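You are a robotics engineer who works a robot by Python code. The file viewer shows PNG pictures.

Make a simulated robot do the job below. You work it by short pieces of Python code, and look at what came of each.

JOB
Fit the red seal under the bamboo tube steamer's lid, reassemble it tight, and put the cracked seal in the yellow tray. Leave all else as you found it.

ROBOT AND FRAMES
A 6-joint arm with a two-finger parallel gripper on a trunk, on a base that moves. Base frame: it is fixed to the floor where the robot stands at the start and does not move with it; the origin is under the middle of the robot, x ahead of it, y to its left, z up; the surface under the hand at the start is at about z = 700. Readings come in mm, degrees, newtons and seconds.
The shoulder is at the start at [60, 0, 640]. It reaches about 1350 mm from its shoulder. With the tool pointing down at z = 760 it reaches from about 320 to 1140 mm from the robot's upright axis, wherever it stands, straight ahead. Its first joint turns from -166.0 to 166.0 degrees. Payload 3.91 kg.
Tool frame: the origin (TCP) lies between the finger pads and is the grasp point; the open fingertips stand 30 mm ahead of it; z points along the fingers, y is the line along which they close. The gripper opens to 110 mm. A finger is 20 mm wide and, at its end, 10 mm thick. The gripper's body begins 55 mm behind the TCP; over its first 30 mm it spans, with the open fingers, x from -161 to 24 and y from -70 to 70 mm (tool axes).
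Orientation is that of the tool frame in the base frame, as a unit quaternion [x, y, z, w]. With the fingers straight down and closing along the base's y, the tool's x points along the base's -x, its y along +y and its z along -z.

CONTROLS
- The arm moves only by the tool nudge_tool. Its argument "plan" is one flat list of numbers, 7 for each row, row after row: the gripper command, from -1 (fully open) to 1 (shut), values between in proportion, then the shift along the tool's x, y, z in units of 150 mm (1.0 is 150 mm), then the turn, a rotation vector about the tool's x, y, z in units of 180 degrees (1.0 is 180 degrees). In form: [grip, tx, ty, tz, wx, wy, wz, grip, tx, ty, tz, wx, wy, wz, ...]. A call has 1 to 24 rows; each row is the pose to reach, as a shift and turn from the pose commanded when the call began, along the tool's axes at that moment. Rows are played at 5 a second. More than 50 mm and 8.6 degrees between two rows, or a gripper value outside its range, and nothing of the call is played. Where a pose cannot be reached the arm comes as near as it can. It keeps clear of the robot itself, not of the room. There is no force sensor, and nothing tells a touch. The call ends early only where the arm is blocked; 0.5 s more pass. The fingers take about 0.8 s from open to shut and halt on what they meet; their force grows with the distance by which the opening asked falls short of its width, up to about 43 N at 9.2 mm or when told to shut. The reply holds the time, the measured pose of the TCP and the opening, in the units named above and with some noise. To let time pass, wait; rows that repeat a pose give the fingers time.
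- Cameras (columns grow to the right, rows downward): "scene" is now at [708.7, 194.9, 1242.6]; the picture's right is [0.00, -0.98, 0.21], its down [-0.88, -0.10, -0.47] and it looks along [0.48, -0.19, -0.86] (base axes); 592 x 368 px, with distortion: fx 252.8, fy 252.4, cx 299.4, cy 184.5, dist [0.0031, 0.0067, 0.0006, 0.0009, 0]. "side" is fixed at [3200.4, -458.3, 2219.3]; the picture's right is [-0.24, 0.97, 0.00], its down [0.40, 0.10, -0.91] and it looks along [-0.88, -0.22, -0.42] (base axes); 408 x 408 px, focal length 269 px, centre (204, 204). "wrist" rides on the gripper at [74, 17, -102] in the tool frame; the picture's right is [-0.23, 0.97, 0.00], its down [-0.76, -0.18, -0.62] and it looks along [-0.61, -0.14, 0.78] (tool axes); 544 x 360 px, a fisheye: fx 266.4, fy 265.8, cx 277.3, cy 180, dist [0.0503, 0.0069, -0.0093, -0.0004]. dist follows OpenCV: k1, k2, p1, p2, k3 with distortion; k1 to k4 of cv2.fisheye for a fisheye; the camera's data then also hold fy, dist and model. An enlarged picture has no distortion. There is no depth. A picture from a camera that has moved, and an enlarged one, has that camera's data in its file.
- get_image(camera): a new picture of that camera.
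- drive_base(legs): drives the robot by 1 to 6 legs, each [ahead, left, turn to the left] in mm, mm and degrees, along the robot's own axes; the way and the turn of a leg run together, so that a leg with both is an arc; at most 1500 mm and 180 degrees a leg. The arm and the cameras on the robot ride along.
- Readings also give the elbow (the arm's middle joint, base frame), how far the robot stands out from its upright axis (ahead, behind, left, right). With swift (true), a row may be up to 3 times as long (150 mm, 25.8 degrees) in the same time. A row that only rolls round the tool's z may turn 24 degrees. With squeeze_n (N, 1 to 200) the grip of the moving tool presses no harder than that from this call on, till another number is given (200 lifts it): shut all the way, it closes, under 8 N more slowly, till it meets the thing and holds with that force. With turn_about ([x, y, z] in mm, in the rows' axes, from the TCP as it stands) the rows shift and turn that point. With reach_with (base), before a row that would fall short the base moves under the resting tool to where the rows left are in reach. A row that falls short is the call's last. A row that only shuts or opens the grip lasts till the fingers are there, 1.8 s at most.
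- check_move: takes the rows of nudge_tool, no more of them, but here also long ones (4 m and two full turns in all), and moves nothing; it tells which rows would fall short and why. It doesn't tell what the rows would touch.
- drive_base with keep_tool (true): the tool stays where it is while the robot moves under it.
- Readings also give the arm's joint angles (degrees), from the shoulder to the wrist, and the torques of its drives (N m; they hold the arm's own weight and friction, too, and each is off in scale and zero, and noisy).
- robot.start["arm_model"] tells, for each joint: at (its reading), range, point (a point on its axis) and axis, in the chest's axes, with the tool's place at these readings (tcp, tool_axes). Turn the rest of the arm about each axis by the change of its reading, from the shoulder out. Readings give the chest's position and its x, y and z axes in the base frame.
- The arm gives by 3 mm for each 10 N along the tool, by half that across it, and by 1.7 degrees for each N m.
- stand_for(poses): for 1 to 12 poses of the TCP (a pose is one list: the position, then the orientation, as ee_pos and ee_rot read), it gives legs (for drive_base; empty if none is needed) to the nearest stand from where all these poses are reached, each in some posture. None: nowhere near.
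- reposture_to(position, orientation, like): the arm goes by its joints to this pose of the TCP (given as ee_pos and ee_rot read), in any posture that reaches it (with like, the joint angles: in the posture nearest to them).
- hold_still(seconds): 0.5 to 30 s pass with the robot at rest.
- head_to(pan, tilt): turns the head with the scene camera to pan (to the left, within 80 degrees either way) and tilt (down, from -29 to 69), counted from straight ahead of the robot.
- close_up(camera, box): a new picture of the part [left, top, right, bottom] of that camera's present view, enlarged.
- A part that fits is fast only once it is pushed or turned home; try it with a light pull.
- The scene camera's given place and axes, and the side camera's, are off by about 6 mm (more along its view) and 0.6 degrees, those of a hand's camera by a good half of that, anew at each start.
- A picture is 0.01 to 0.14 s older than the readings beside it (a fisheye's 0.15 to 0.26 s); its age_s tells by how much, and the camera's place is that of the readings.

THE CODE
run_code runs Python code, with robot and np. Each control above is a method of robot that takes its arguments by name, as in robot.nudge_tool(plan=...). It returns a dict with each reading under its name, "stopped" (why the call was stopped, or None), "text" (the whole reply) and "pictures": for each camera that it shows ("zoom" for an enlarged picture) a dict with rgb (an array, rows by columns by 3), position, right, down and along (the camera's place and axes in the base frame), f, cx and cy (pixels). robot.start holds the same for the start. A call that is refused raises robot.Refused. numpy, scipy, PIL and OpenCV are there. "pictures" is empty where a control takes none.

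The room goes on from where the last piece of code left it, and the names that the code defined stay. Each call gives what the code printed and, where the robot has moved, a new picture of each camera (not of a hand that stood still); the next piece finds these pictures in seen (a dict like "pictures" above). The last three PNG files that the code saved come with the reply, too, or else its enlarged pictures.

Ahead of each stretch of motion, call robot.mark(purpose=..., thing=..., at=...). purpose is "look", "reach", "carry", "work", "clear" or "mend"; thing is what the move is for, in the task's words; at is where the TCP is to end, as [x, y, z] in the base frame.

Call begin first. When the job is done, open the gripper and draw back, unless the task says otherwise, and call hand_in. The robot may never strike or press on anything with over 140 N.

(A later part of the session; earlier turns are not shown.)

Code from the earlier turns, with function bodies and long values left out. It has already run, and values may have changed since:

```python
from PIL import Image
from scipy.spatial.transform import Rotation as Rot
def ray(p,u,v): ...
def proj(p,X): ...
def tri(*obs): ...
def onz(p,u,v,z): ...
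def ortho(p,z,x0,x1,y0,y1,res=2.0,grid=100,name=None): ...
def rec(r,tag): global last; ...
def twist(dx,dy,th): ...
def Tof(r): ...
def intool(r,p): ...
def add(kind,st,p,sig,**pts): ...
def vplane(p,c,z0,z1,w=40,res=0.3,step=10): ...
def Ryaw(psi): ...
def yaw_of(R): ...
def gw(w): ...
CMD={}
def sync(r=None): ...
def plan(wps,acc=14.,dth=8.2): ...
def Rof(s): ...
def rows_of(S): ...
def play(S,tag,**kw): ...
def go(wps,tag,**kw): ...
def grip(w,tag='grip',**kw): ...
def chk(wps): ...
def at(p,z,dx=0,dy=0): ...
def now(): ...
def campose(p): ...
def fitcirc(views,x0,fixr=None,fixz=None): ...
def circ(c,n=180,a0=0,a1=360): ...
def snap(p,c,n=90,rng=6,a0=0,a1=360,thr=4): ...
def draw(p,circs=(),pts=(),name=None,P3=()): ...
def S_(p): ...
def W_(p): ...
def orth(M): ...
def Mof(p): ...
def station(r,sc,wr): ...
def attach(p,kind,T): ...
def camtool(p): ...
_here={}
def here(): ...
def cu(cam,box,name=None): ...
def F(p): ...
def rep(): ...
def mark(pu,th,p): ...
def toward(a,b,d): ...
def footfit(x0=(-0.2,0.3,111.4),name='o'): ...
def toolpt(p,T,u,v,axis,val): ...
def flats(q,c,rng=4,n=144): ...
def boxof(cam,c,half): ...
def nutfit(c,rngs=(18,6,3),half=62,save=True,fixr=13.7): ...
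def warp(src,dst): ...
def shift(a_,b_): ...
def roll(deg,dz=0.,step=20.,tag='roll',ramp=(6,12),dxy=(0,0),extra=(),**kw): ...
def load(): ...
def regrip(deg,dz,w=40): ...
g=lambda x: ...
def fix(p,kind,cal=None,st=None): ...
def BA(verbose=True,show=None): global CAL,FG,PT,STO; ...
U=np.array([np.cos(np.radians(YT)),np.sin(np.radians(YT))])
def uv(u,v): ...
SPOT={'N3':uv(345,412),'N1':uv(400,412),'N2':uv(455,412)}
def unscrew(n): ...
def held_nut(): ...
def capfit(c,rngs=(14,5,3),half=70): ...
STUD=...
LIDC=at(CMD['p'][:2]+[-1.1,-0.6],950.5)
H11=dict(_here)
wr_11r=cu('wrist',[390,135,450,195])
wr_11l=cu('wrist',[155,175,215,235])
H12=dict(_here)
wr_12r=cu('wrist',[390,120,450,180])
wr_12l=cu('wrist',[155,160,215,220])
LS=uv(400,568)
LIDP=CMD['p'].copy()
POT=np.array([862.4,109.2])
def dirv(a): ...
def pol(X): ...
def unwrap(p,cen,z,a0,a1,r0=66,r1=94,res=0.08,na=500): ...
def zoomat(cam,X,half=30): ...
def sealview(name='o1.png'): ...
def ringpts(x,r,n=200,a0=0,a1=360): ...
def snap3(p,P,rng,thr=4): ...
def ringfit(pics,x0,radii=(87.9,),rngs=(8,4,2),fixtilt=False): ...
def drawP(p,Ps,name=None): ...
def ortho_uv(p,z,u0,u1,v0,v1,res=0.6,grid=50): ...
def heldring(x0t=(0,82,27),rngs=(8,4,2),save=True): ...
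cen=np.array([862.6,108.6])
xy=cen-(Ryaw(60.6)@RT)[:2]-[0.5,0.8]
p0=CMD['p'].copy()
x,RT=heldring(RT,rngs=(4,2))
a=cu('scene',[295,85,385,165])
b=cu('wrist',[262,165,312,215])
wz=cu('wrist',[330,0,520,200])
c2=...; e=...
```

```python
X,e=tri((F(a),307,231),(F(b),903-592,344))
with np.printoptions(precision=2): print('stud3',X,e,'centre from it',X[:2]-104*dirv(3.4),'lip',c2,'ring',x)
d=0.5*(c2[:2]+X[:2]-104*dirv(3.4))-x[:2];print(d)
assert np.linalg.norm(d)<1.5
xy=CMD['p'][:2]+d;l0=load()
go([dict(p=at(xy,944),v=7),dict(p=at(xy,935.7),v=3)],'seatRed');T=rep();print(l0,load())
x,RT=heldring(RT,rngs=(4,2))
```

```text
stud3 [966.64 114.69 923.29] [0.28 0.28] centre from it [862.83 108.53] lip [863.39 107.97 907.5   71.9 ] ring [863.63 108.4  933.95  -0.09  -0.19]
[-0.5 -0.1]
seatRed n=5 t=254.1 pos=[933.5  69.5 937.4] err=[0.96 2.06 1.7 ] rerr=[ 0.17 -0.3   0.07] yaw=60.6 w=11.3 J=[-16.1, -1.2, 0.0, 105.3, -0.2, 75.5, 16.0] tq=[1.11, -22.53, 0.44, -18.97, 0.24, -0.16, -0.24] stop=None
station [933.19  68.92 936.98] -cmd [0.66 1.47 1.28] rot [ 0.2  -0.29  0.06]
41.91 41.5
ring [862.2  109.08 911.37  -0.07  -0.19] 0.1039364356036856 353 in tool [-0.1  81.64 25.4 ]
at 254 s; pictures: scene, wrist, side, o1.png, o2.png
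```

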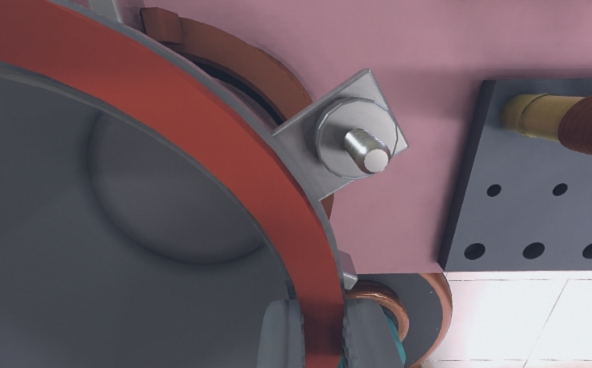

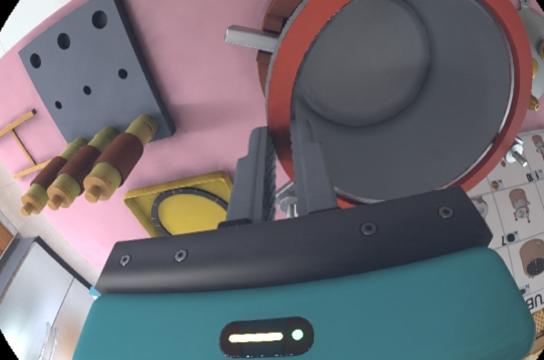

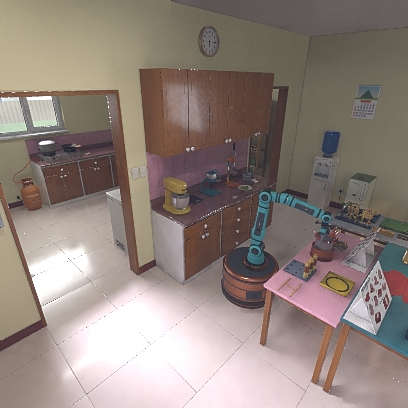

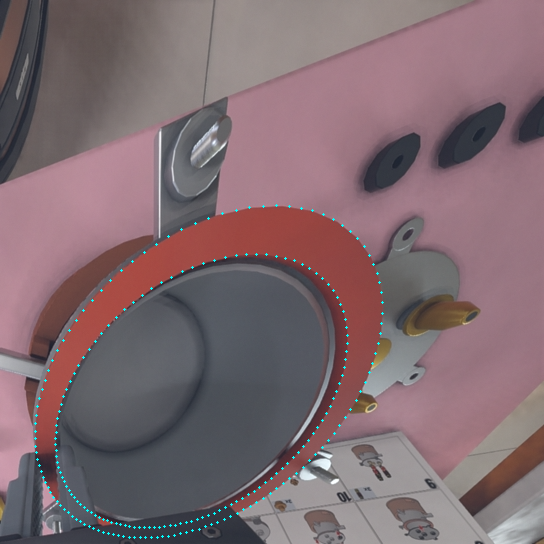

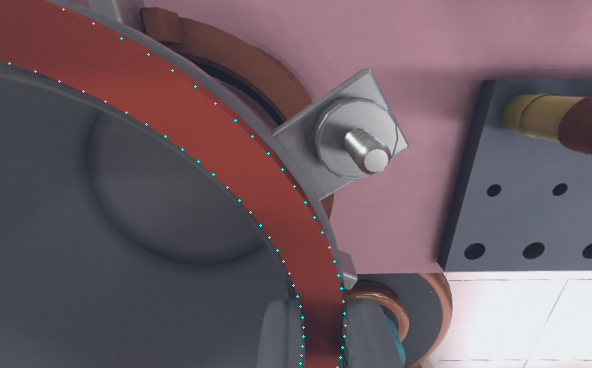

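```python
wz=cu('wrist',[285,0,540,205]);c2=np.array([862.6,108.6,907.6,71.9])
for rng in (4,2):
    c2,e=fitcirc([(F(wz),snap(F(wz),c2,160,rng,45,290)),(F(_here['scene']),snap(F(_here['scene']),c2,40,rng,0,60))],c2,fixr=71.9)
print('lip',c2,e,'ring-lip',x[:2]-c2[:2])
assert np.linalg.norm(x[:2]-c2[:2])<1.7
mark('clear','red seal',at(xy,975))
grip(22,'open')
go([dict(p=at(xy,985),v=16,w=30)],'up');T=rep()
wz=cu('wrist',[265,0,505,215]);sz=_here['scene']
x,e,n=ringfit([F(wz),F(sz)],[862.6,108.6,909.2,0,0],radii=(87.9,75.8),rngs=(3,2))
with np.printoptions(precision=2): print('ring',x,e,n)
c2=np.array([862.6,108.6,907.6,71.9])
for rng in (3,2):
    c2,e=fitcirc([(F(p),snap(F(p),c2,160,rng)) for p in (wz,sz)],c2,fixr=71.9)
print('lip',c2,e)
Image.fromarray(wz['rgb']).save('o1.png');sd_=cu('side',[308,222,348,252],'o3.png')
```

```text
lip [862.4 109.3 908.4  71.9] 0.34801357907601166 ring-lip [-0.2 -0.2]
open n=1 t=254.7 pos=[933.2  68.3 937.2] err=[0.66 0.86 1.5 ] rerr=[ 0.17 -0.3   0.07] yaw=60.6 w=22.3 J=[-16.1, -1.2, 0.0, 105.4, -0.2, 75.4, 16.0] tq=[1.71, -23.2, 0.01, -19.18, 0.0, -0.27, -0.23] stop=None
up n=4 t=256.0 pos=[932.9  67.4 985.6] err=[ 0.36 -0.04  0.6 ] rerr=[ 0.17 -0.3   0.07] yaw=60.6 w=30.4 J=[-16.1, -1.8, 0.0, 100.9, -0.3, 80.6, 16.0] tq=[1.79, -22.36, 0.45, -19.83, -0.01, -0.21, -0.27] stop=None
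station [933.15  67.46 985.28] -cmd [0.61 0.02 0.28] rot [ 0.13 -0.27  0.02]
ring [861.95 109.09 909.78   0.59  -0.14] 0.19232656850952168 496
lip [862.5 108.6 908.9  71.9] 0.15873225792372853
at 256 s; pictures: scene, wrist, side, o1.png, o3.png
```

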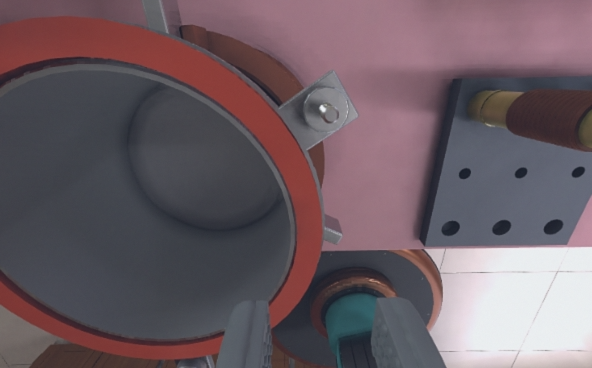

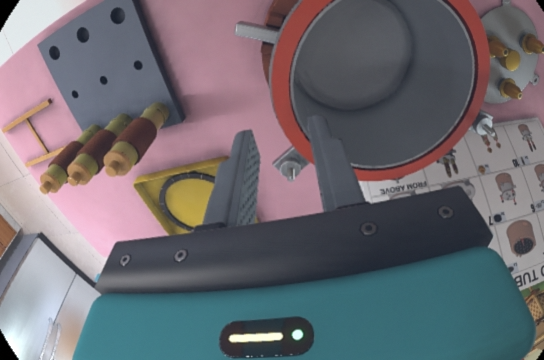

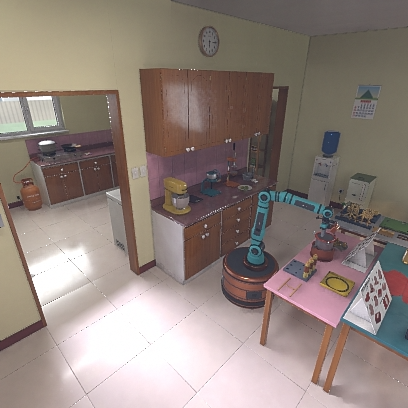

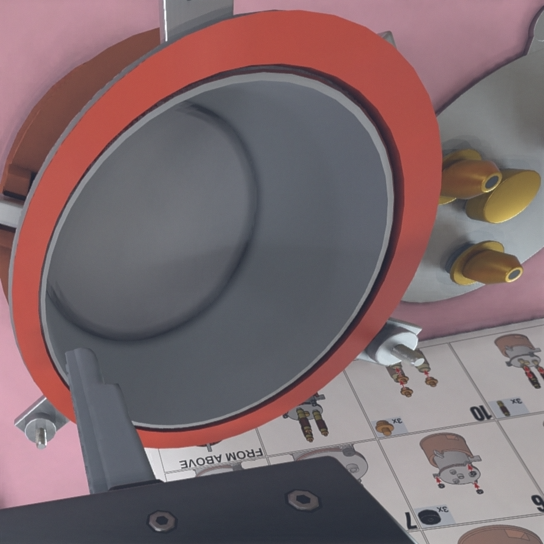

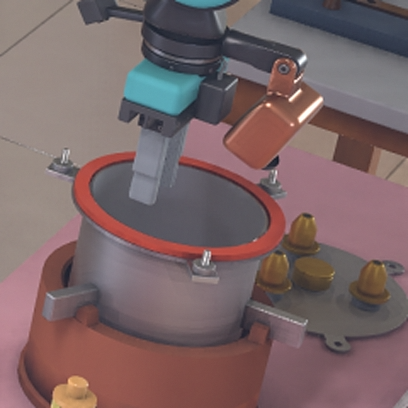

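```python
ims=[];cen2=np.array([862.5,108.6])
for cam,a_ in (('scene',330),('scene',45),('scene',255),('wrist',300),('wrist',180),('wrist',100)):
    p=zoomat(cam,np.array([*(cen2+80*dirv(a_)),909]));ims.append(unwrap(F(p),cen2,909.6,a_-14,a_+14,na=380))
Image.fromarray(np.vstack([np.hstack(ims[:3]),np.hstack(ims[3:])])).save('o1.png')
```

```text
at 256 s; pictures: o1.png
```

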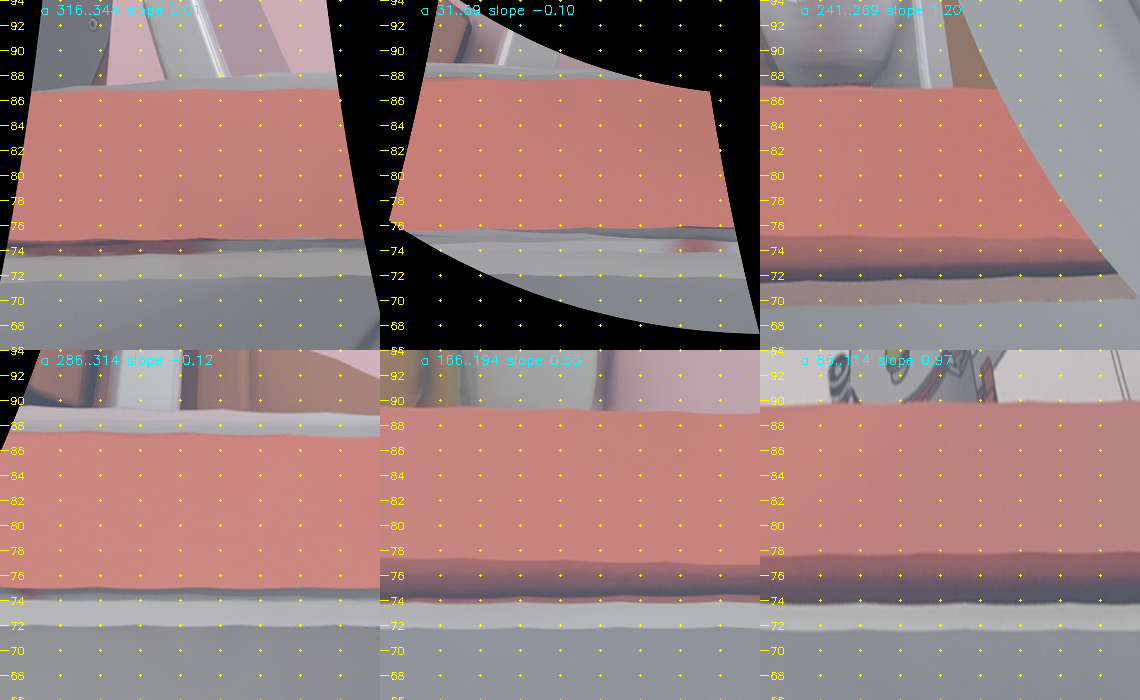

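```python
mark('reach','lid',LIDP+[0,0,1])
go([dict(p=at(LS,985),yaw=63.4,w=47,r=110),dict(p=at(LS,810),v=38),dict(p=at(LS,775),v=14)],'hoverLid');T=rep()
c,a,b=capfit([627.6,300.6,724])
sc_l=cu('scene',[25,80,125,170]);sc_r=cu('scene',[492,75,592,165]);wr_r=cu('wrist',[375,110,435,170]);wr_l=cu('wrist',[160,150,220,210])
Image.fromarray(np.hstack([sc_l['rgb'],sc_r['rgb']])).save('o3.png')
```

```text
hoverLid n=18 t=260.1 pos=[628.4 299.1 776.4] err=[1.08 0.61 1.4 ] rerr=[ 0.02 -0.26 -0.06] yaw=63.4 w=46.9 J=[-41.7, 24.5, 0.0, 88.8, -0.3, 66.5, 38.9] tq=[1.01, -45.71, 0.0, -18.25, -0.04, -0.29, -0.19] stop=None
station [628.36 298.99 776.18] -cmd [1.04 0.5  1.18] rot [-0.02 -0.25 -0.06]
cap [628.23 299.98 723.89  17.9 ] 0.13 in tool [-0.74  0.77 52.29]
at 260 s; pictures: scene, wrist, side, o1.png, o2.png, o3.png
```

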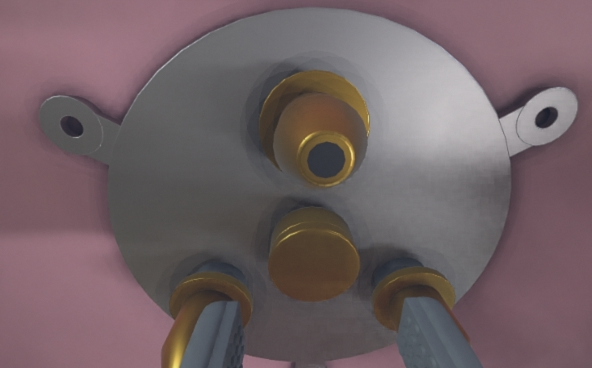

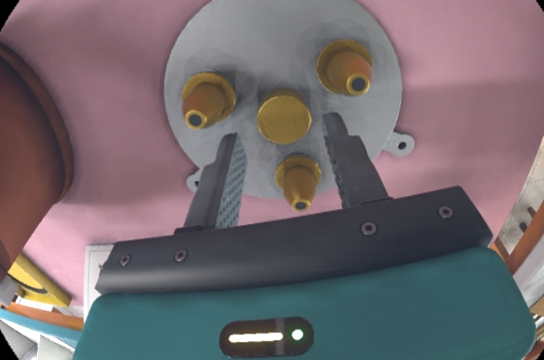

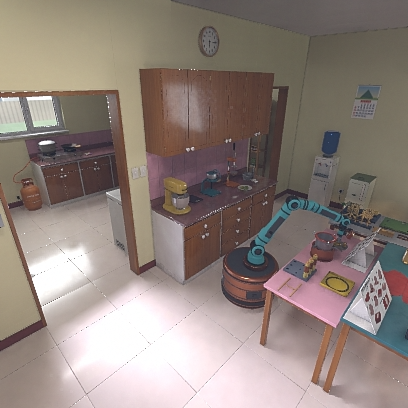

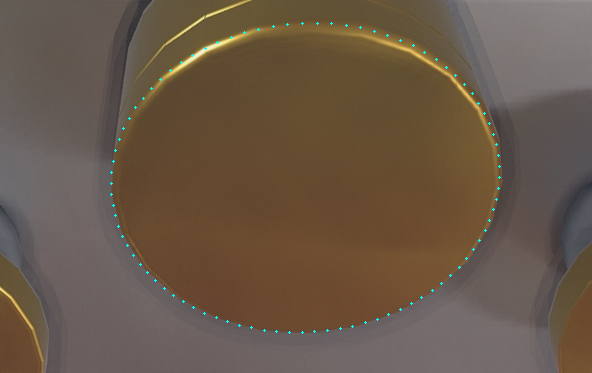

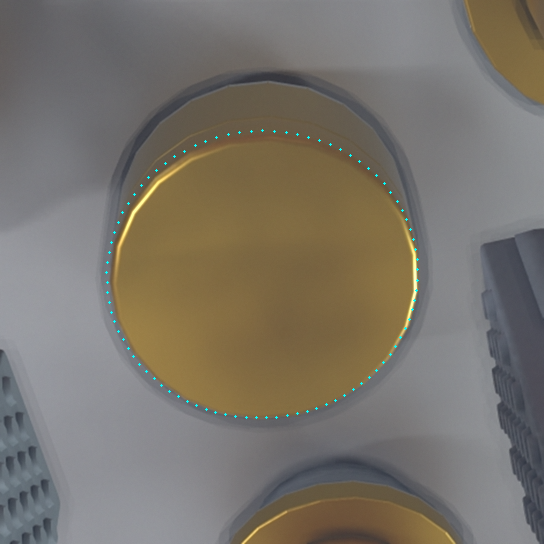

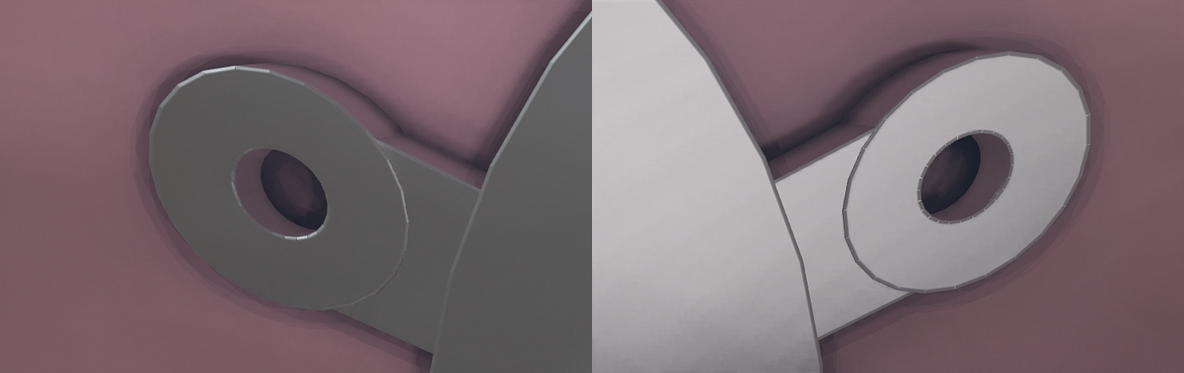

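```python
xy=CMD['p'][:2]+[-0.1,0.9]
go([dict(p=at(xy,739.5),v=11)],'atLid');rep()
mark('carry','lid',at(LIDC,950))
grip(0,'closeLid');rep()
tgt=LIDC[:2]+[0.6,0.2]
go([dict(p=at(xy,765),v=14),dict(p=at(xy,1000),r=60,v=38),dict(p=at(tgt,1000),r=20,v=38),dict(p=at(tgt,969),v=9)],'overPot');T=rep()
def earviews(name='o1.png'):
    r_=cu('wrist',[390,135,450,195]);l_=cu('wrist',[155,175,215,235]);s_=cu('scene',[0,90,100,215])
    Image.fromarray(np.hstack([l_['rgb'],r_['rgb']])).save(name);Image.fromarray(s_['rgb']).save('o2.png');return l_,r_,s_
l_,r_,s_=earviews()
sd_=cu('side',[308,218,348,252],'o3.png')
```

```text
atLid n=4 t=261.4 pos=[627.1 302.8 740.1] err=[-0.12  3.41  0.6 ] rerr=[ 0.02 -0.26 -0.06] yaw=63.4 w=46.9 J=[-41.6, 25.9, 0.0, 90.7, -0.3, 63.3, 38.9] tq=[1.94, -45.93, 0.45, -17.97, 0.11, -0.3, -0.22] stop=None
station [627.78 302.15 739.62] -cmd [0.57 2.76 0.12] rot [-0.03 -0.24 -0.05]
closeLid n=1 t=262.8 pos=[626.9 302.7 739.7] err=[-0.32  3.31  0.2 ] rerr=[ 0.32 -0.07 -0.06] yaw=63.4 w=35.2 J=[-41.6, 25.8, 0.0, 90.8, -0.3, 62.9, 38.9] tq=[1.84, -47.07, 0.29, -17.97, -0.05, 0.08, -0.2] stop=None
station [627.65 301.8  739.1 ] -cmd [ 0.43  2.41 -0.4 ] rot [ 0.29 -0.15 -0.04]
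overPot n=19 t=267.2 pos=[859.8 109.3 970.4] err=[-1.87  1.45  1.4 ] rerr=[ 0.22 -0.13 -0.06] yaw=63.4 w=35.2 J=[-23.7, 0.9, 0.0, 99.5, -0.2, 79.2, 20.8] tq=[1.89, -27.97, 0.13, -22.2, 0.05, -0.28, -0.25] stop=None
station [860.12 108.67 970.04] -cmd [-1.55  0.82  1.04] rot [ 0.21 -0.2  -0.02]
at 267 s; pictures: scene, wrist, side, o1.png, o2.png, o3.png
```

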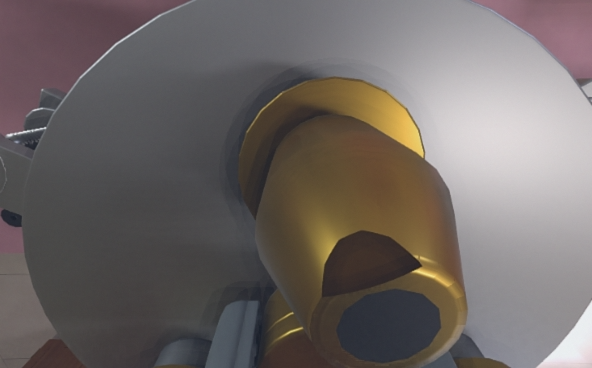

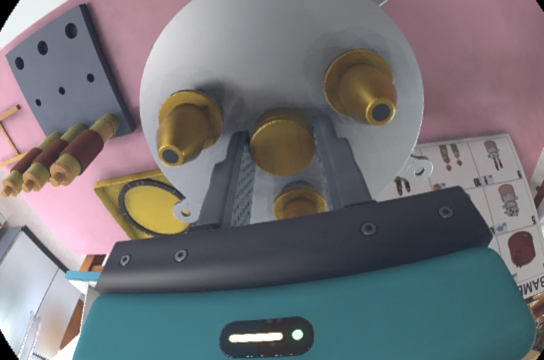

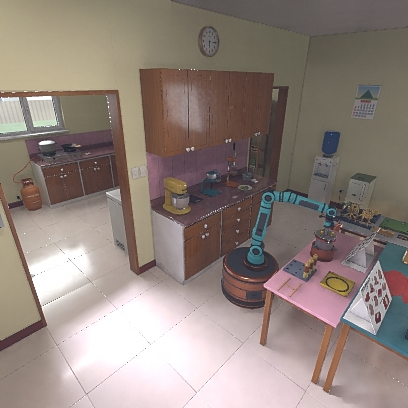

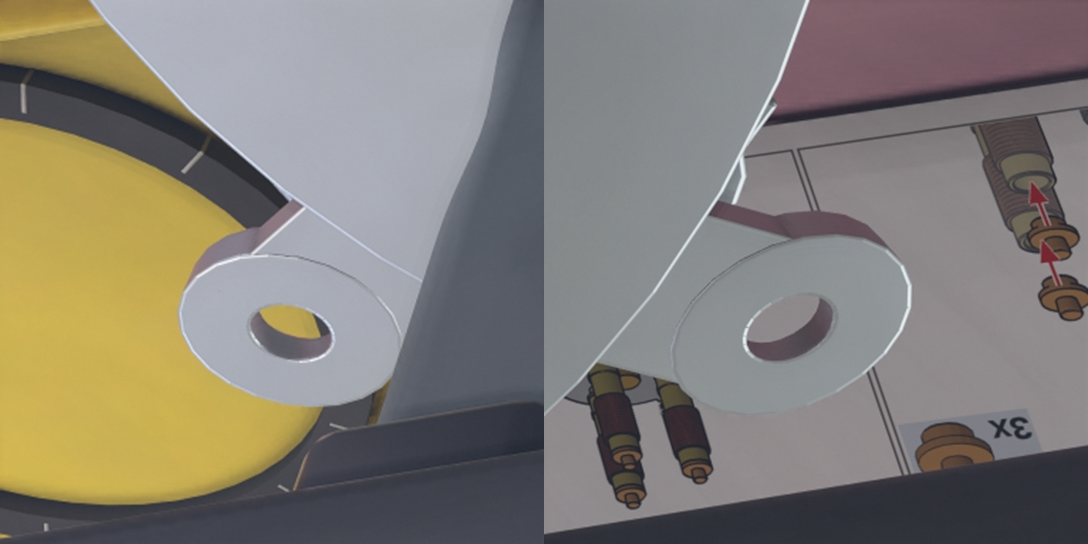

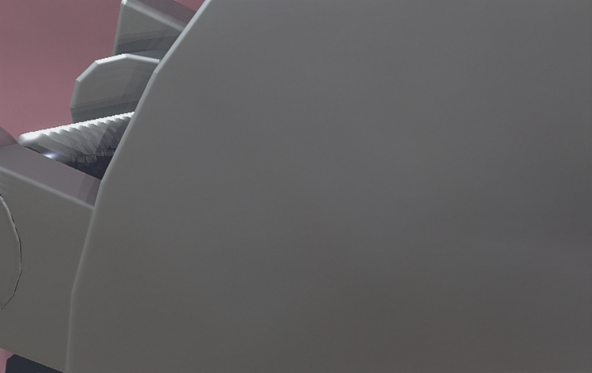

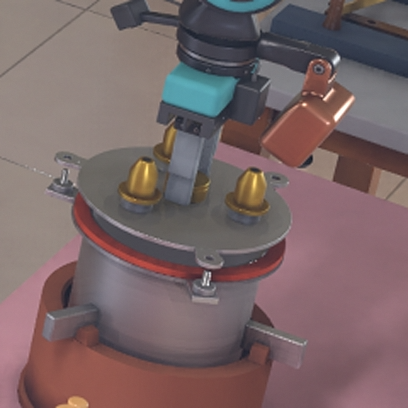

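```python
def lidpose(H,l_,r_,uvl,uvr):
    T=H['T'];c=T[0]+T[1]@np.array([0,0,37.])
    x,e,n=ringfit([F(H['wrist']),F(H['scene'])],[*c,0,0],radii=(88.8,),rngs=(8,4,2))
    nrm=Rot.from_rotvec([x[3],x[4],0],degrees=True).as_matrix()[:,2];E=[]
    for p,q in ((l_,uvl),(r_,uvr)):
        o,d=ray(F(p),*q);P=o+d*((x[:3]-o)@nrm)/(d@nrm);c2=np.array([*P,10.9])
        for rng in (8,3): c2,ee=fitcirc([(F(p),snap(F(p),c2,60,rng))],c2,fixz=P[2])
        E.append(c2)
    with np.printoptions(precision=2): print('lid',x,round(e,2),'ears',*E,'yaw',np.degrees(np.arctan2(*(E[1]-E[0])[1::-1])),'dist',np.linalg.norm((E[1]-E[0])[:2]))
    return x,E
x0,E0=lidpose(H11,wr_11l,wr_11r,(298,331),(780-544,332))
x2,E2=lidpose(H12,wr_12l,wr_12r,(295,997-544),(777-544,992-544))
x1,E1=lidpose(_here,l_,r_,(291,333),(790-544,327))
with np.printoptions(precision=2):
    print('studs then',onz(F(wr_11l),266,407,E0[0][2]+10.1),onz(F(wr_11r),821-544,401,E0[1][2]+10.1))
    print('studs st10',STUD)
```

```text
lid [862.38 108.41 913.13   0.29   0.11] 0.1 ears [965.78 114.95 912.97  10.92] [804.85 194.62 913.68  10.85] yaw 153.66262854370524 dist 179.57515338233202
lid [862.11 109.41 944.05   0.14   0.16] 0.08 ears [965.61 116.04 943.77  10.92] [804.46 195.59 944.43  10.85] yaw 153.726021630462 dist 179.71957969459638
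lid [860.43 108.19 934.64   0.3    0.07] 0.1 ears [963.83 114.78 934.54  10.91] [802.79 194.29 935.17  10.83] yaw 153.72469248814443 dist 179.59627280353837
studs then [966.09 114.8  923.07] [805.5  194.39 923.78]
studs st10 {'N2': array([804.9 , 195.19, 922.58]), 'N3': array([965.74, 114.88, 922.75])}
at 267 s; pictures: none, as the robot has not moved
```

```python
go([dict(p=CMD['p']+[1.4,0.2,-5],v=3)],'align');T=rep()
l_,r_,s_=earviews()
x1,E1=lidpose(_here,l_,r_,(291,333),(790-544,327));print('off',x1[:2]-x0[:2])
```

```text
align n=2 t=267.9 pos=[862.1 109.  965.5] err=[-0.97  0.95  1.5 ] rerr=[ 0.22 -0.13 -0.06] yaw=63.4 w=35.2 J=[-23.5, 1.1, 0.0, 99.9, -0.2, 78.7, 20.7] tq=[2.15, -28.6, 0.48, -22.19, -0.06, -0.27, -0.23] stop=None
station [862.31 108.98 965.21] -cmd [-0.76  0.93  1.21] rot [ 0.17 -0.19 -0.01]
lid [862.62 108.44 929.82   0.31   0.06] 0.11 ears [965.92 115.04 929.75  10.9 ] [804.99 194.52 930.35  10.84] yaw 153.717242309536 dist 179.4942333676669
off [0.2 0. ]
at 268 s; pictures: scene, wrist, side, o1.png, o2.png
```

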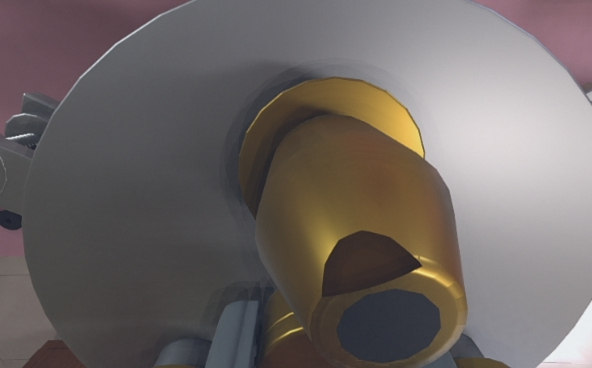

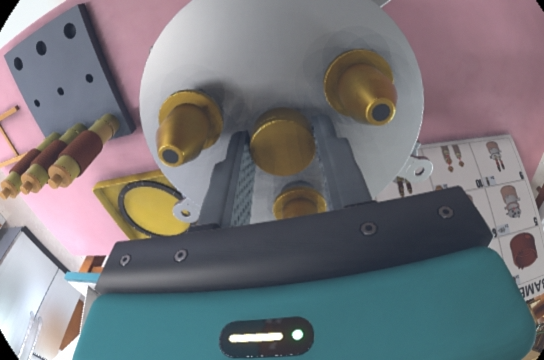

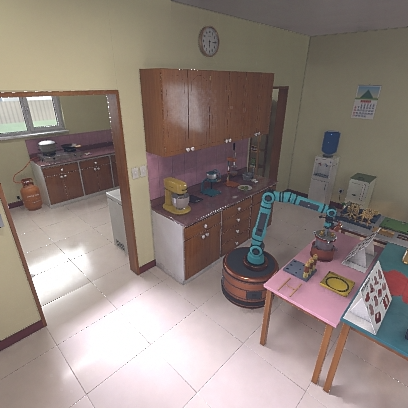

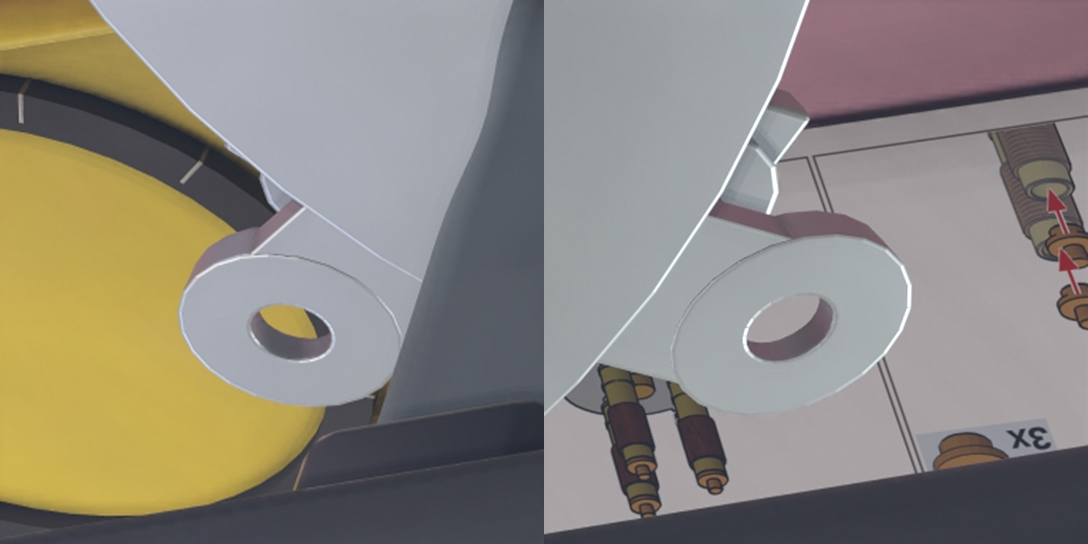

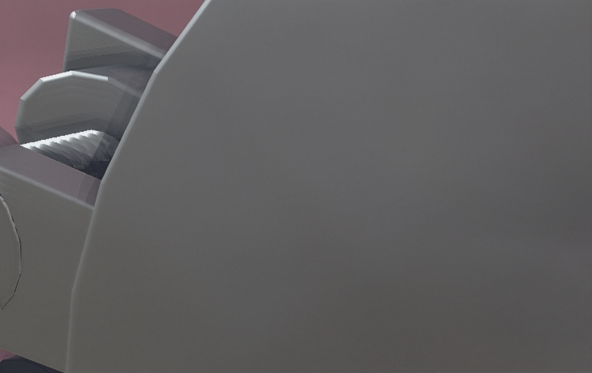

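```python
l0=load()
go([dict(p=CMD['p']+[0,0,-9],v=3)],'onStuds');T=rep();print(l0,load())
if load()>l0-3 and T[0][2]-CMD['p'][2]<2.6:
    mark('work','lid',CMD['p']+[0,0,-8])
    go([dict(p=CMD['p']+[0,0,-11],v=3.5)],'pressLid');T=rep();print(load())
l_,r_,s_=earviews()
x1,E1=lidpose(_here,l_,r_,(291,333),(790-544,327));print('off',x1-x0)
sd_=cu('side',[308,218,348,252],'o3.png')
```

```text
onStuds n=3 t=268.9 pos=[862.4 108.5 957.4] err=[-0.67  0.45  2.4 ] rerr=[ 0.22 -0.13 -0.06] yaw=63.4 w=35.2 J=[-23.5, 1.1, 0.0, 100.7, -0.2, 77.8, 20.6] tq=[1.56, -27.55, 0.93, -22.28, 0.05, -0.33, -0.21] stop=None
station [862.49 108.53 956.14] -cmd [-0.58  0.48  1.14] rot [ 0.2  -0.21 -0.03]
50.790000000000006 49.83
pressLid n=4 t=270.0 pos=[863.9 108.8 949. ] err=[0.83 0.75 5.  ] rerr=[ 0.32 -0.07 -0.06] yaw=63.4 w=35.2 J=[-23.4, 1.3, 0.0, 101.4, -0.2, 76.9, 20.6] tq=[1.95, -24.2, 0.14, -18.29, 0.06, 0.06, -0.27] stop=None
station [863.51 108.99 948.33] -cmd [0.44 0.94 4.33] rot [ 0.23 -0.15 -0.05]
42.489999999999995
lid [863.75 108.52 912.94   0.42   0.07] 0.1 ears [967.03 115.04 912.86  10.91] [806.23 194.72 913.66  10.86] yaw 153.64201293254058 dist 179.46379971981995
off [ 1.4  0.1 -0.2  0.1 -0. ]
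at 270 s; pictures: scene, wrist, side, o1.png, o2.png, o3.png
```

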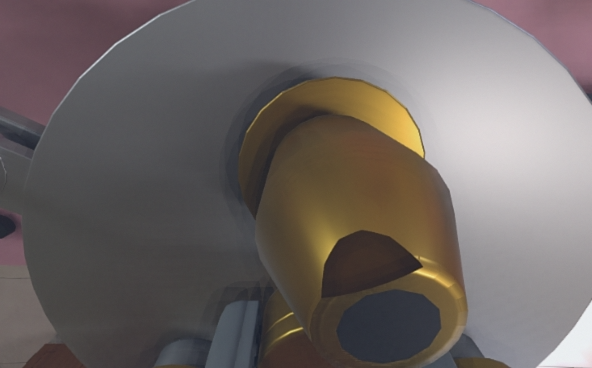

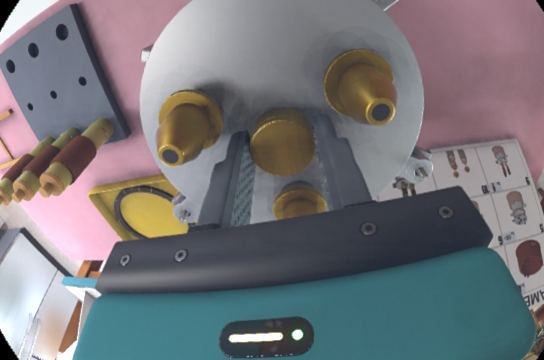

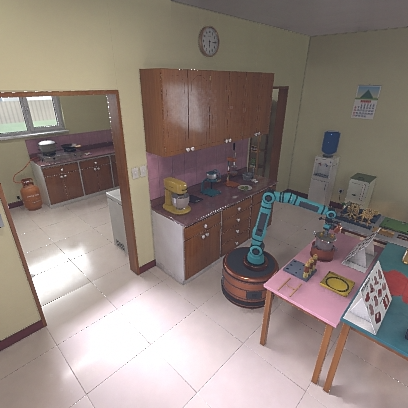

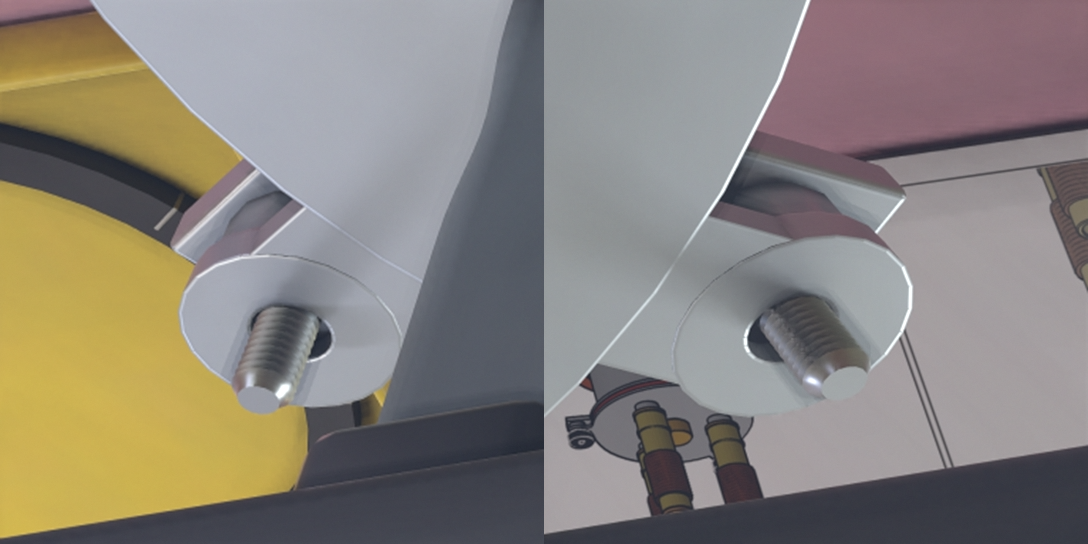

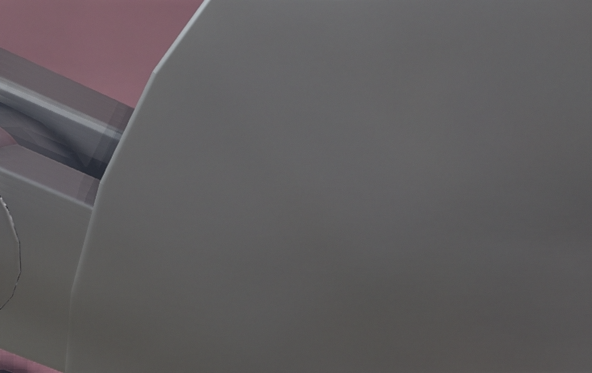

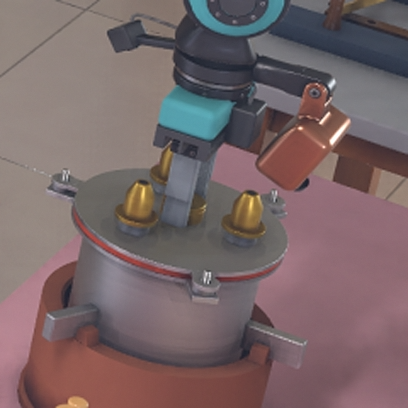

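```python
go([dict(p=CMD['p']+[-0.9,0,-2.5],v=2)],'home');T=rep();print(load())
l_,r_,s_=earviews('o3.png')
p0=CMD['p'].copy()
mark('clear','lid',at(p0,1000))
go([dict(p=at(p0,947),v=6)],'ease')
grip(47,'open')
xy=SPOT['N2']
mark('reach','lid nut',at(xy,733))
go([dict(p=at(p0,975),v=12),dict(p=at(p0,1015),r=22,v=25),dict(p=at(xy,1015),w=42,r=100),dict(p=at(xy,790),v=40),dict(p=at(xy,757),v=15)],'hoverNut');T=rep()
c,a,b=nutfit([599,137.6,715])
print('flats',flats(F(b),c,3),flats(F(a),c,3))
```

```text
home n=2 t=270.6 pos=[863.8 108.7 949. ] err=[1.63 0.65 7.5 ] rerr=[ 0.32 -0.07 -0.06] yaw=63.4 w=35.2 J=[-23.4, 1.3, 0.0, 101.4, -0.2, 76.9, 20.6] tq=[0.03, -21.2, 0.37, -13.11, 0.47, 0.38, -0.18] stop=None
station [863.49 108.91 948.33] -cmd [1.32 0.85 6.83] rot [ 0.25 -0.16 -0.05]
34.31
ease n=1 t=271.2 pos=[862.8 109.5 950. ] err=[0.63 1.45 3.  ] rerr=[ 0.32 -0.07 -0.06] yaw=63.4 w=35.2 J=[-23.5, 1.2, 0.0, 101.4, -0.2, 76.9, 20.7] tq=[1.68, -25.94, 0.14, -20.52, -0.02, -0.15, -0.27] stop=None
open n=1 t=271.8 pos=[863.1 109.4 949.8] err=[0.93 1.35 2.8 ] rerr=[ 0.22 -0.13 -0.06] yaw=63.4 w=47.2 J=[-23.4, 1.3, 0.0, 101.4, -0.2, 77.0, 20.6] tq=[1.38, -25.1, 0.51, -19.08, -0.02, -0.14, -0.2] stop=None
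hoverNut n=18 t=275.9 pos=[600.4 139.  756.4] err=[ 1.75  3.42 -0.6 ] rerr=[ 0.26  0.02 -0.06] yaw=63.4 w=42.5 J=[-47.0, 12.0, 0.0, 109.4, -0.3, 58.3, 44.2] tq=[1.1, -33.43, -0.12, -17.6, 0.0, -0.25, -0.17] stop=None
station [600.   138.37 756.4 ] -cmd [ 1.35  2.79 -0.6 ] rot [ 0.24 -0.1  -0.  ]
nut [599.57 138.1  714.57  13.7 ] 0.13 in tool [ 0.63  0.25 41.82]
flats (3.5, 0.17, 13.64) (3.7, 0.15, 13.76)
at 276 s; pictures: scene, wrist, side, o3.png, o1.png, o2.png
```

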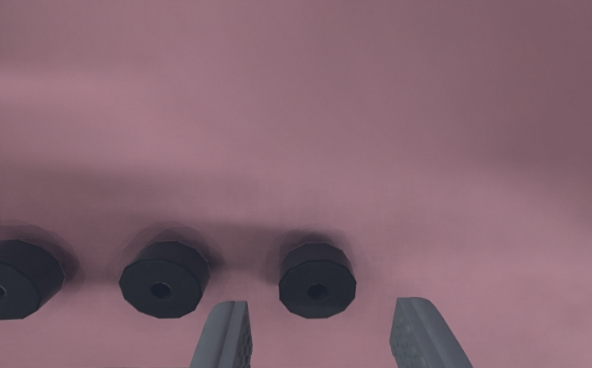

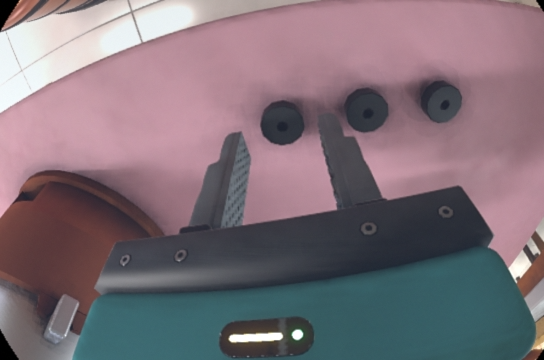

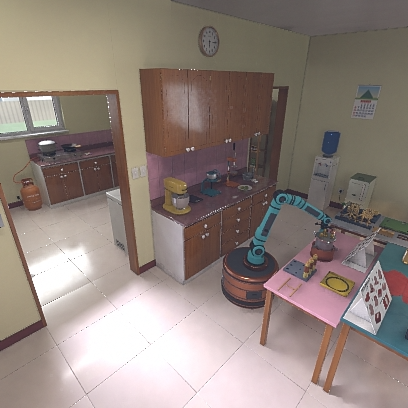

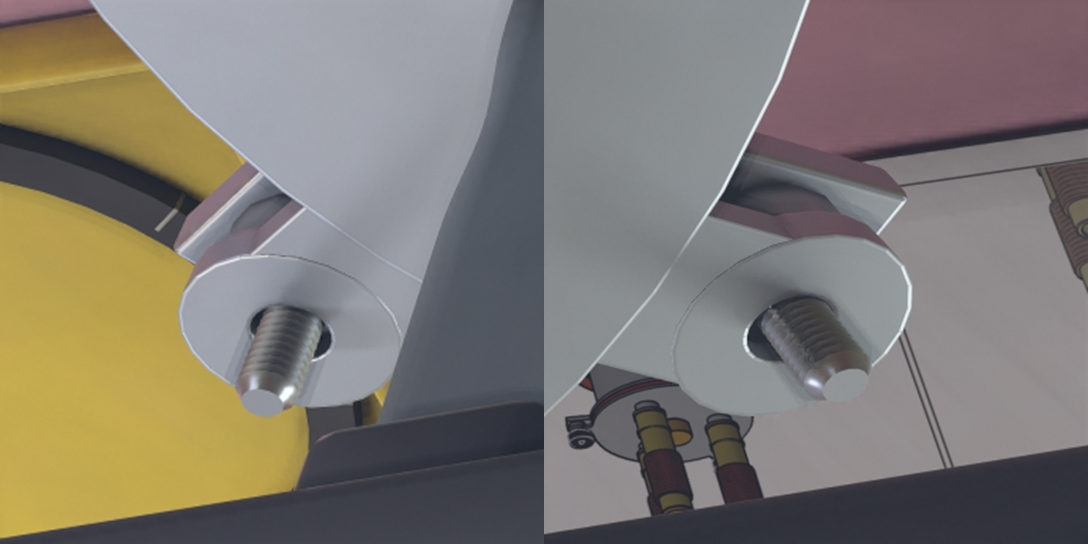

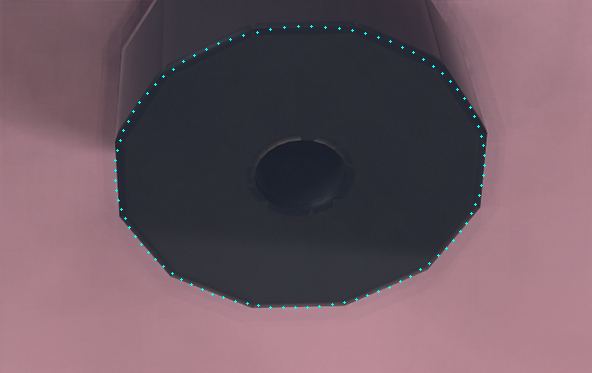

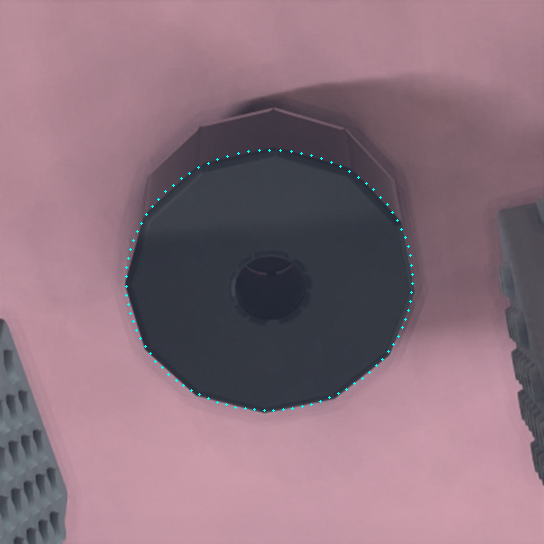

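```python
STUD['N1']=np.array([816.5,15.5,923.]);STUD['N2']=np.array([805.1,194.9,923.]);STUD['N3']=np.array([966.2,114.9,923.])
def pick_nut(c,n):
    T=here();xy=CMD['p'][:2]+(c[:2]-T[0][:2])*0.9
    go([dict(p=at(xy,732.7),v=10)],'atNut');rep()
    tgt=STUD[n][:2]-[0.4,0.9]
    mark('carry','lid nut',at(tgt,951))
    grip(0,'closeNut');assert 25<last['width']<28
    h=held_nut()
    go([dict(p=at(xy,775),v=20,r=15),dict(p=at(xy,1015),yaw=150,r=90),dict(p=at(tgt,1015),yaw=243.4,r=16),dict(p=at(tgt,984),v=14)],'overStud');rep()
    return held_nut()
def studviews(n,name='o1.png'):
    a=cu('scene',boxof('scene',STUD[n],45));b=cu('wrist',boxof('wrist',STUD[n],45))
    A_=g(draw(F(a),P3=[STUD[n]]));B_=g(draw(F(b),P3=[STUD[n]]))
    Image.fromarray(np.hstack([np.vstack([A_,np.zeros((544-A_.shape[0],592,3),np.uint8)]),B_])).save(name);return a,b
h=pick_nut(c,'N2')
a,b=studviews('N2')
```

```text
atNut n=3 t=277.0 pos=[599.8 137.1 732.9] err=[1.54 1.77 0.2 ] rerr=[ 0.32 -0.07 -0.06] yaw=63.4 w=42.5 J=[-47.0, 13.0, 0.0, 110.7, -0.3, 55.8, 44.2] tq=[1.33, -33.78, 0.35, -17.1, 0.01, -0.27, -0.2] stop=None
station [599.55 137.69 732.67] -cmd [ 1.28  2.36 -0.03] rot [ 0.28 -0.15 -0.03]
closeNut n=1 t=277.8 pos=[600.  136.8 732.5] err=[ 1.74  1.47 -0.2 ] rerr=[ 0.22 -0.13 -0.06] yaw=63.4 w=26.0 J=[-47.0, 13.1, 0.0, 110.8, -0.3, 55.9, 44.2] tq=[1.66, -33.72, 0.12, -16.64, 0.01, -0.16, -0.22] stop=None
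nut [600.09 137.89 714.48  13.7 ] 0.08 in tool [-0.56 -0.09 17.73]
overStud n=24 t=283.3 pos=[ 801.6  194.4 1013.2] err=[0.48 1.42 2.35] rerr=[ 0.53 -0.22 -0.03] yaw=241.8 w=26.0 J=[-29.4, 8.6, 0.0, 86.0, -0.3, 84.7, -151.8] tq=[1.84, -31.49, 0.68, -19.31, 0.04, 0.04, -0.25] stop=None
overStud n=2 t=284.3 pos=[805.7 195.9 986. ] err=[1.  1.9 2. ] rerr=[ 0.22 -0.13 -0.06] yaw=243.4 w=26.0 J=[-29.0, 8.8, 0.0, 88.5, -0.3, 82.2, -153.7] tq=[2.07, -31.94, 0.51, -19.41, 0.06, -0.13, -0.25] stop=None
station [806.38 195.86 985.99] -cmd [1.68 1.86 1.99] rot [ 0.23 -0.17 -0.21]
nut [806.11 195.5  968.12  13.7 ] 0.08 in tool [-0.53 -0.09 17.86]
at 284 s; pictures: scene, wrist, side, o1.png
```

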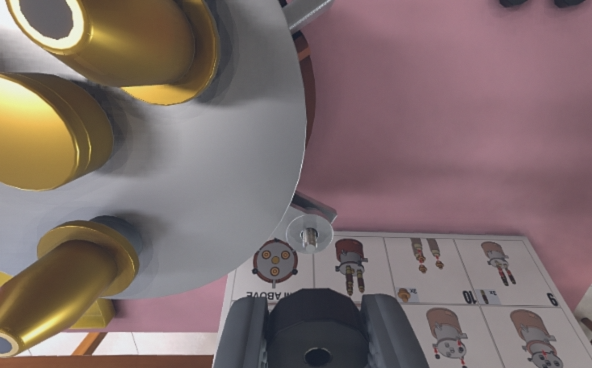

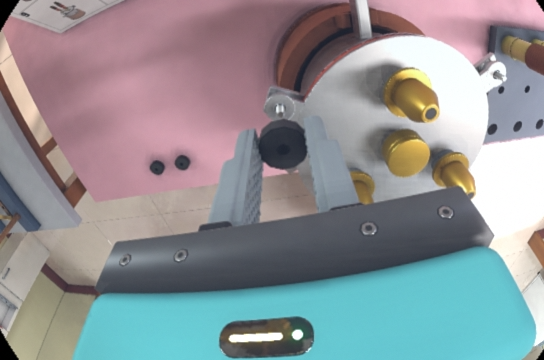

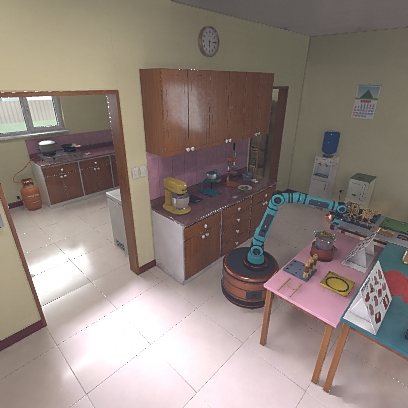

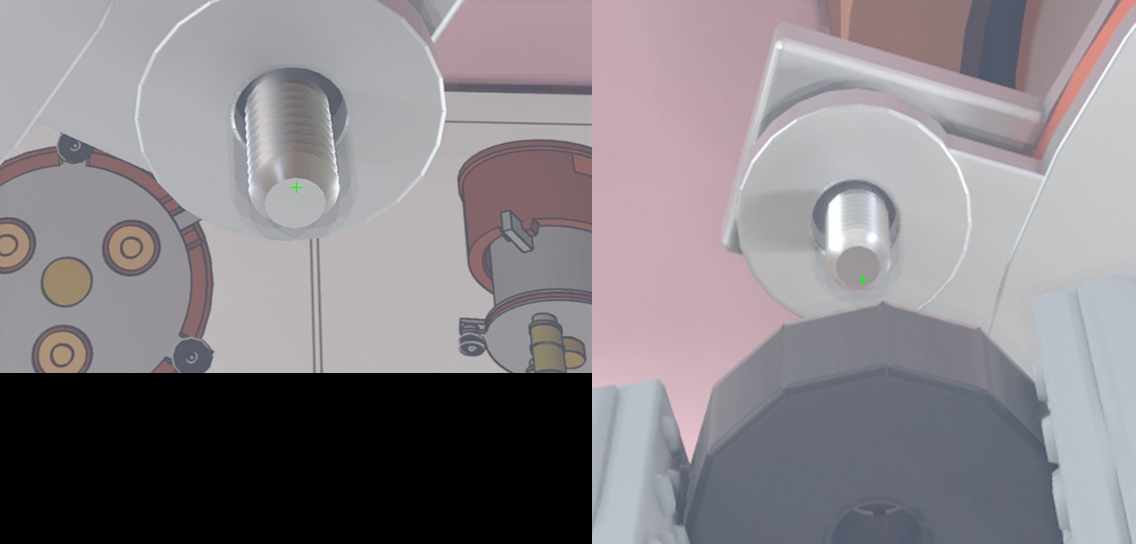

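```python
def earfit(c0,arc=65,rngs=(10,4,2),fixz=None,save=True):
    y=CMD['yaw'];c2=np.array([*c0[:3],10.9]);a=cu('scene',boxof('scene',c2,52));b=cu('wrist',boxof('wrist',c2,48))
    for rng in rngs:
        vs=[(F(a),snap(F(a),c2,50,rng,y-arc,y+arc))]
        if fixz is None: vs.append((F(b),snap(F(b),c2,50,rng,y+180-arc,y+180+arc)))
        c2,e=fitcirc(vs,c2,fixr=10.9,fixz=fixz)
    if save: draw(F(a),[c2],name='o2.png');draw(F(b),[c2],name='o3.png')
    return c2,e
def approach(n,a,b,uva,uvb,h):
    T=here();X,e=tri((F(a),*uva),(F(b),*uvb));ear,ee=earfit(X-[0,0,10.1],arc=110,rngs=(14,5,2),save=False)
    nut=T[0]+T[1]@(h+[0,0,15])
    with np.printoptions(precision=2): print('stud',X,e,'ear',ear,ee,'nut foot',nut)
    d=X[:2]-nut[:2]
    go([dict(p=CMD['p']+[d[0],d[1],X[2]+2.8-nut[2]],v=9)],'nearStud');T=rep()
    ear2,ee=earfit(ear,rngs=(12,4,2))
    nut=T[0]+T[1]@(h+[0,0,15]);X2=X+ear2[:3]-ear[:3]
    with np.printoptions(precision=2): print('ear',ear2,ee,'stud',X2,'nut foot',nut,'off',X2-nut)
    return X2-nut
off=approach('N2',a,b,(295,203),(265,267),h)
```

```text
stud [805.6  196.06 923.07] [0.15 0.15] ear [805.47 196.21 912.95  10.9 ] 0.07867565038685748 nut foot [806.15 195.56 953.12]
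nearStud n=4 t=285.6 pos=[804.5 194.8 958.7] err=[0.35 0.3  1.95] rerr=[ 0.22 -0.13 -0.06] yaw=243.4 w=26.0 J=[-29.0, 9.0, 0.0, 91.1, -0.3, 79.3, -153.6] tq=[1.28, -31.99, 0.27, -19.49, 0.03, -0.11, -0.17] stop=None
station [805.75 195.81 958.12] -cmd [1.6  1.31 1.37] rot [ 0.21 -0.18 -0.18]
ear [805.44 195.52 913.13  10.9 ] 0.052417788017411246 stud [805.57 195.37 923.25] nut foot [805.53 195.5  925.26] off [ 0.04 -0.13 -2.  ]
at 286 s; pictures: scene, wrist, side, o2.png, o3.png
```

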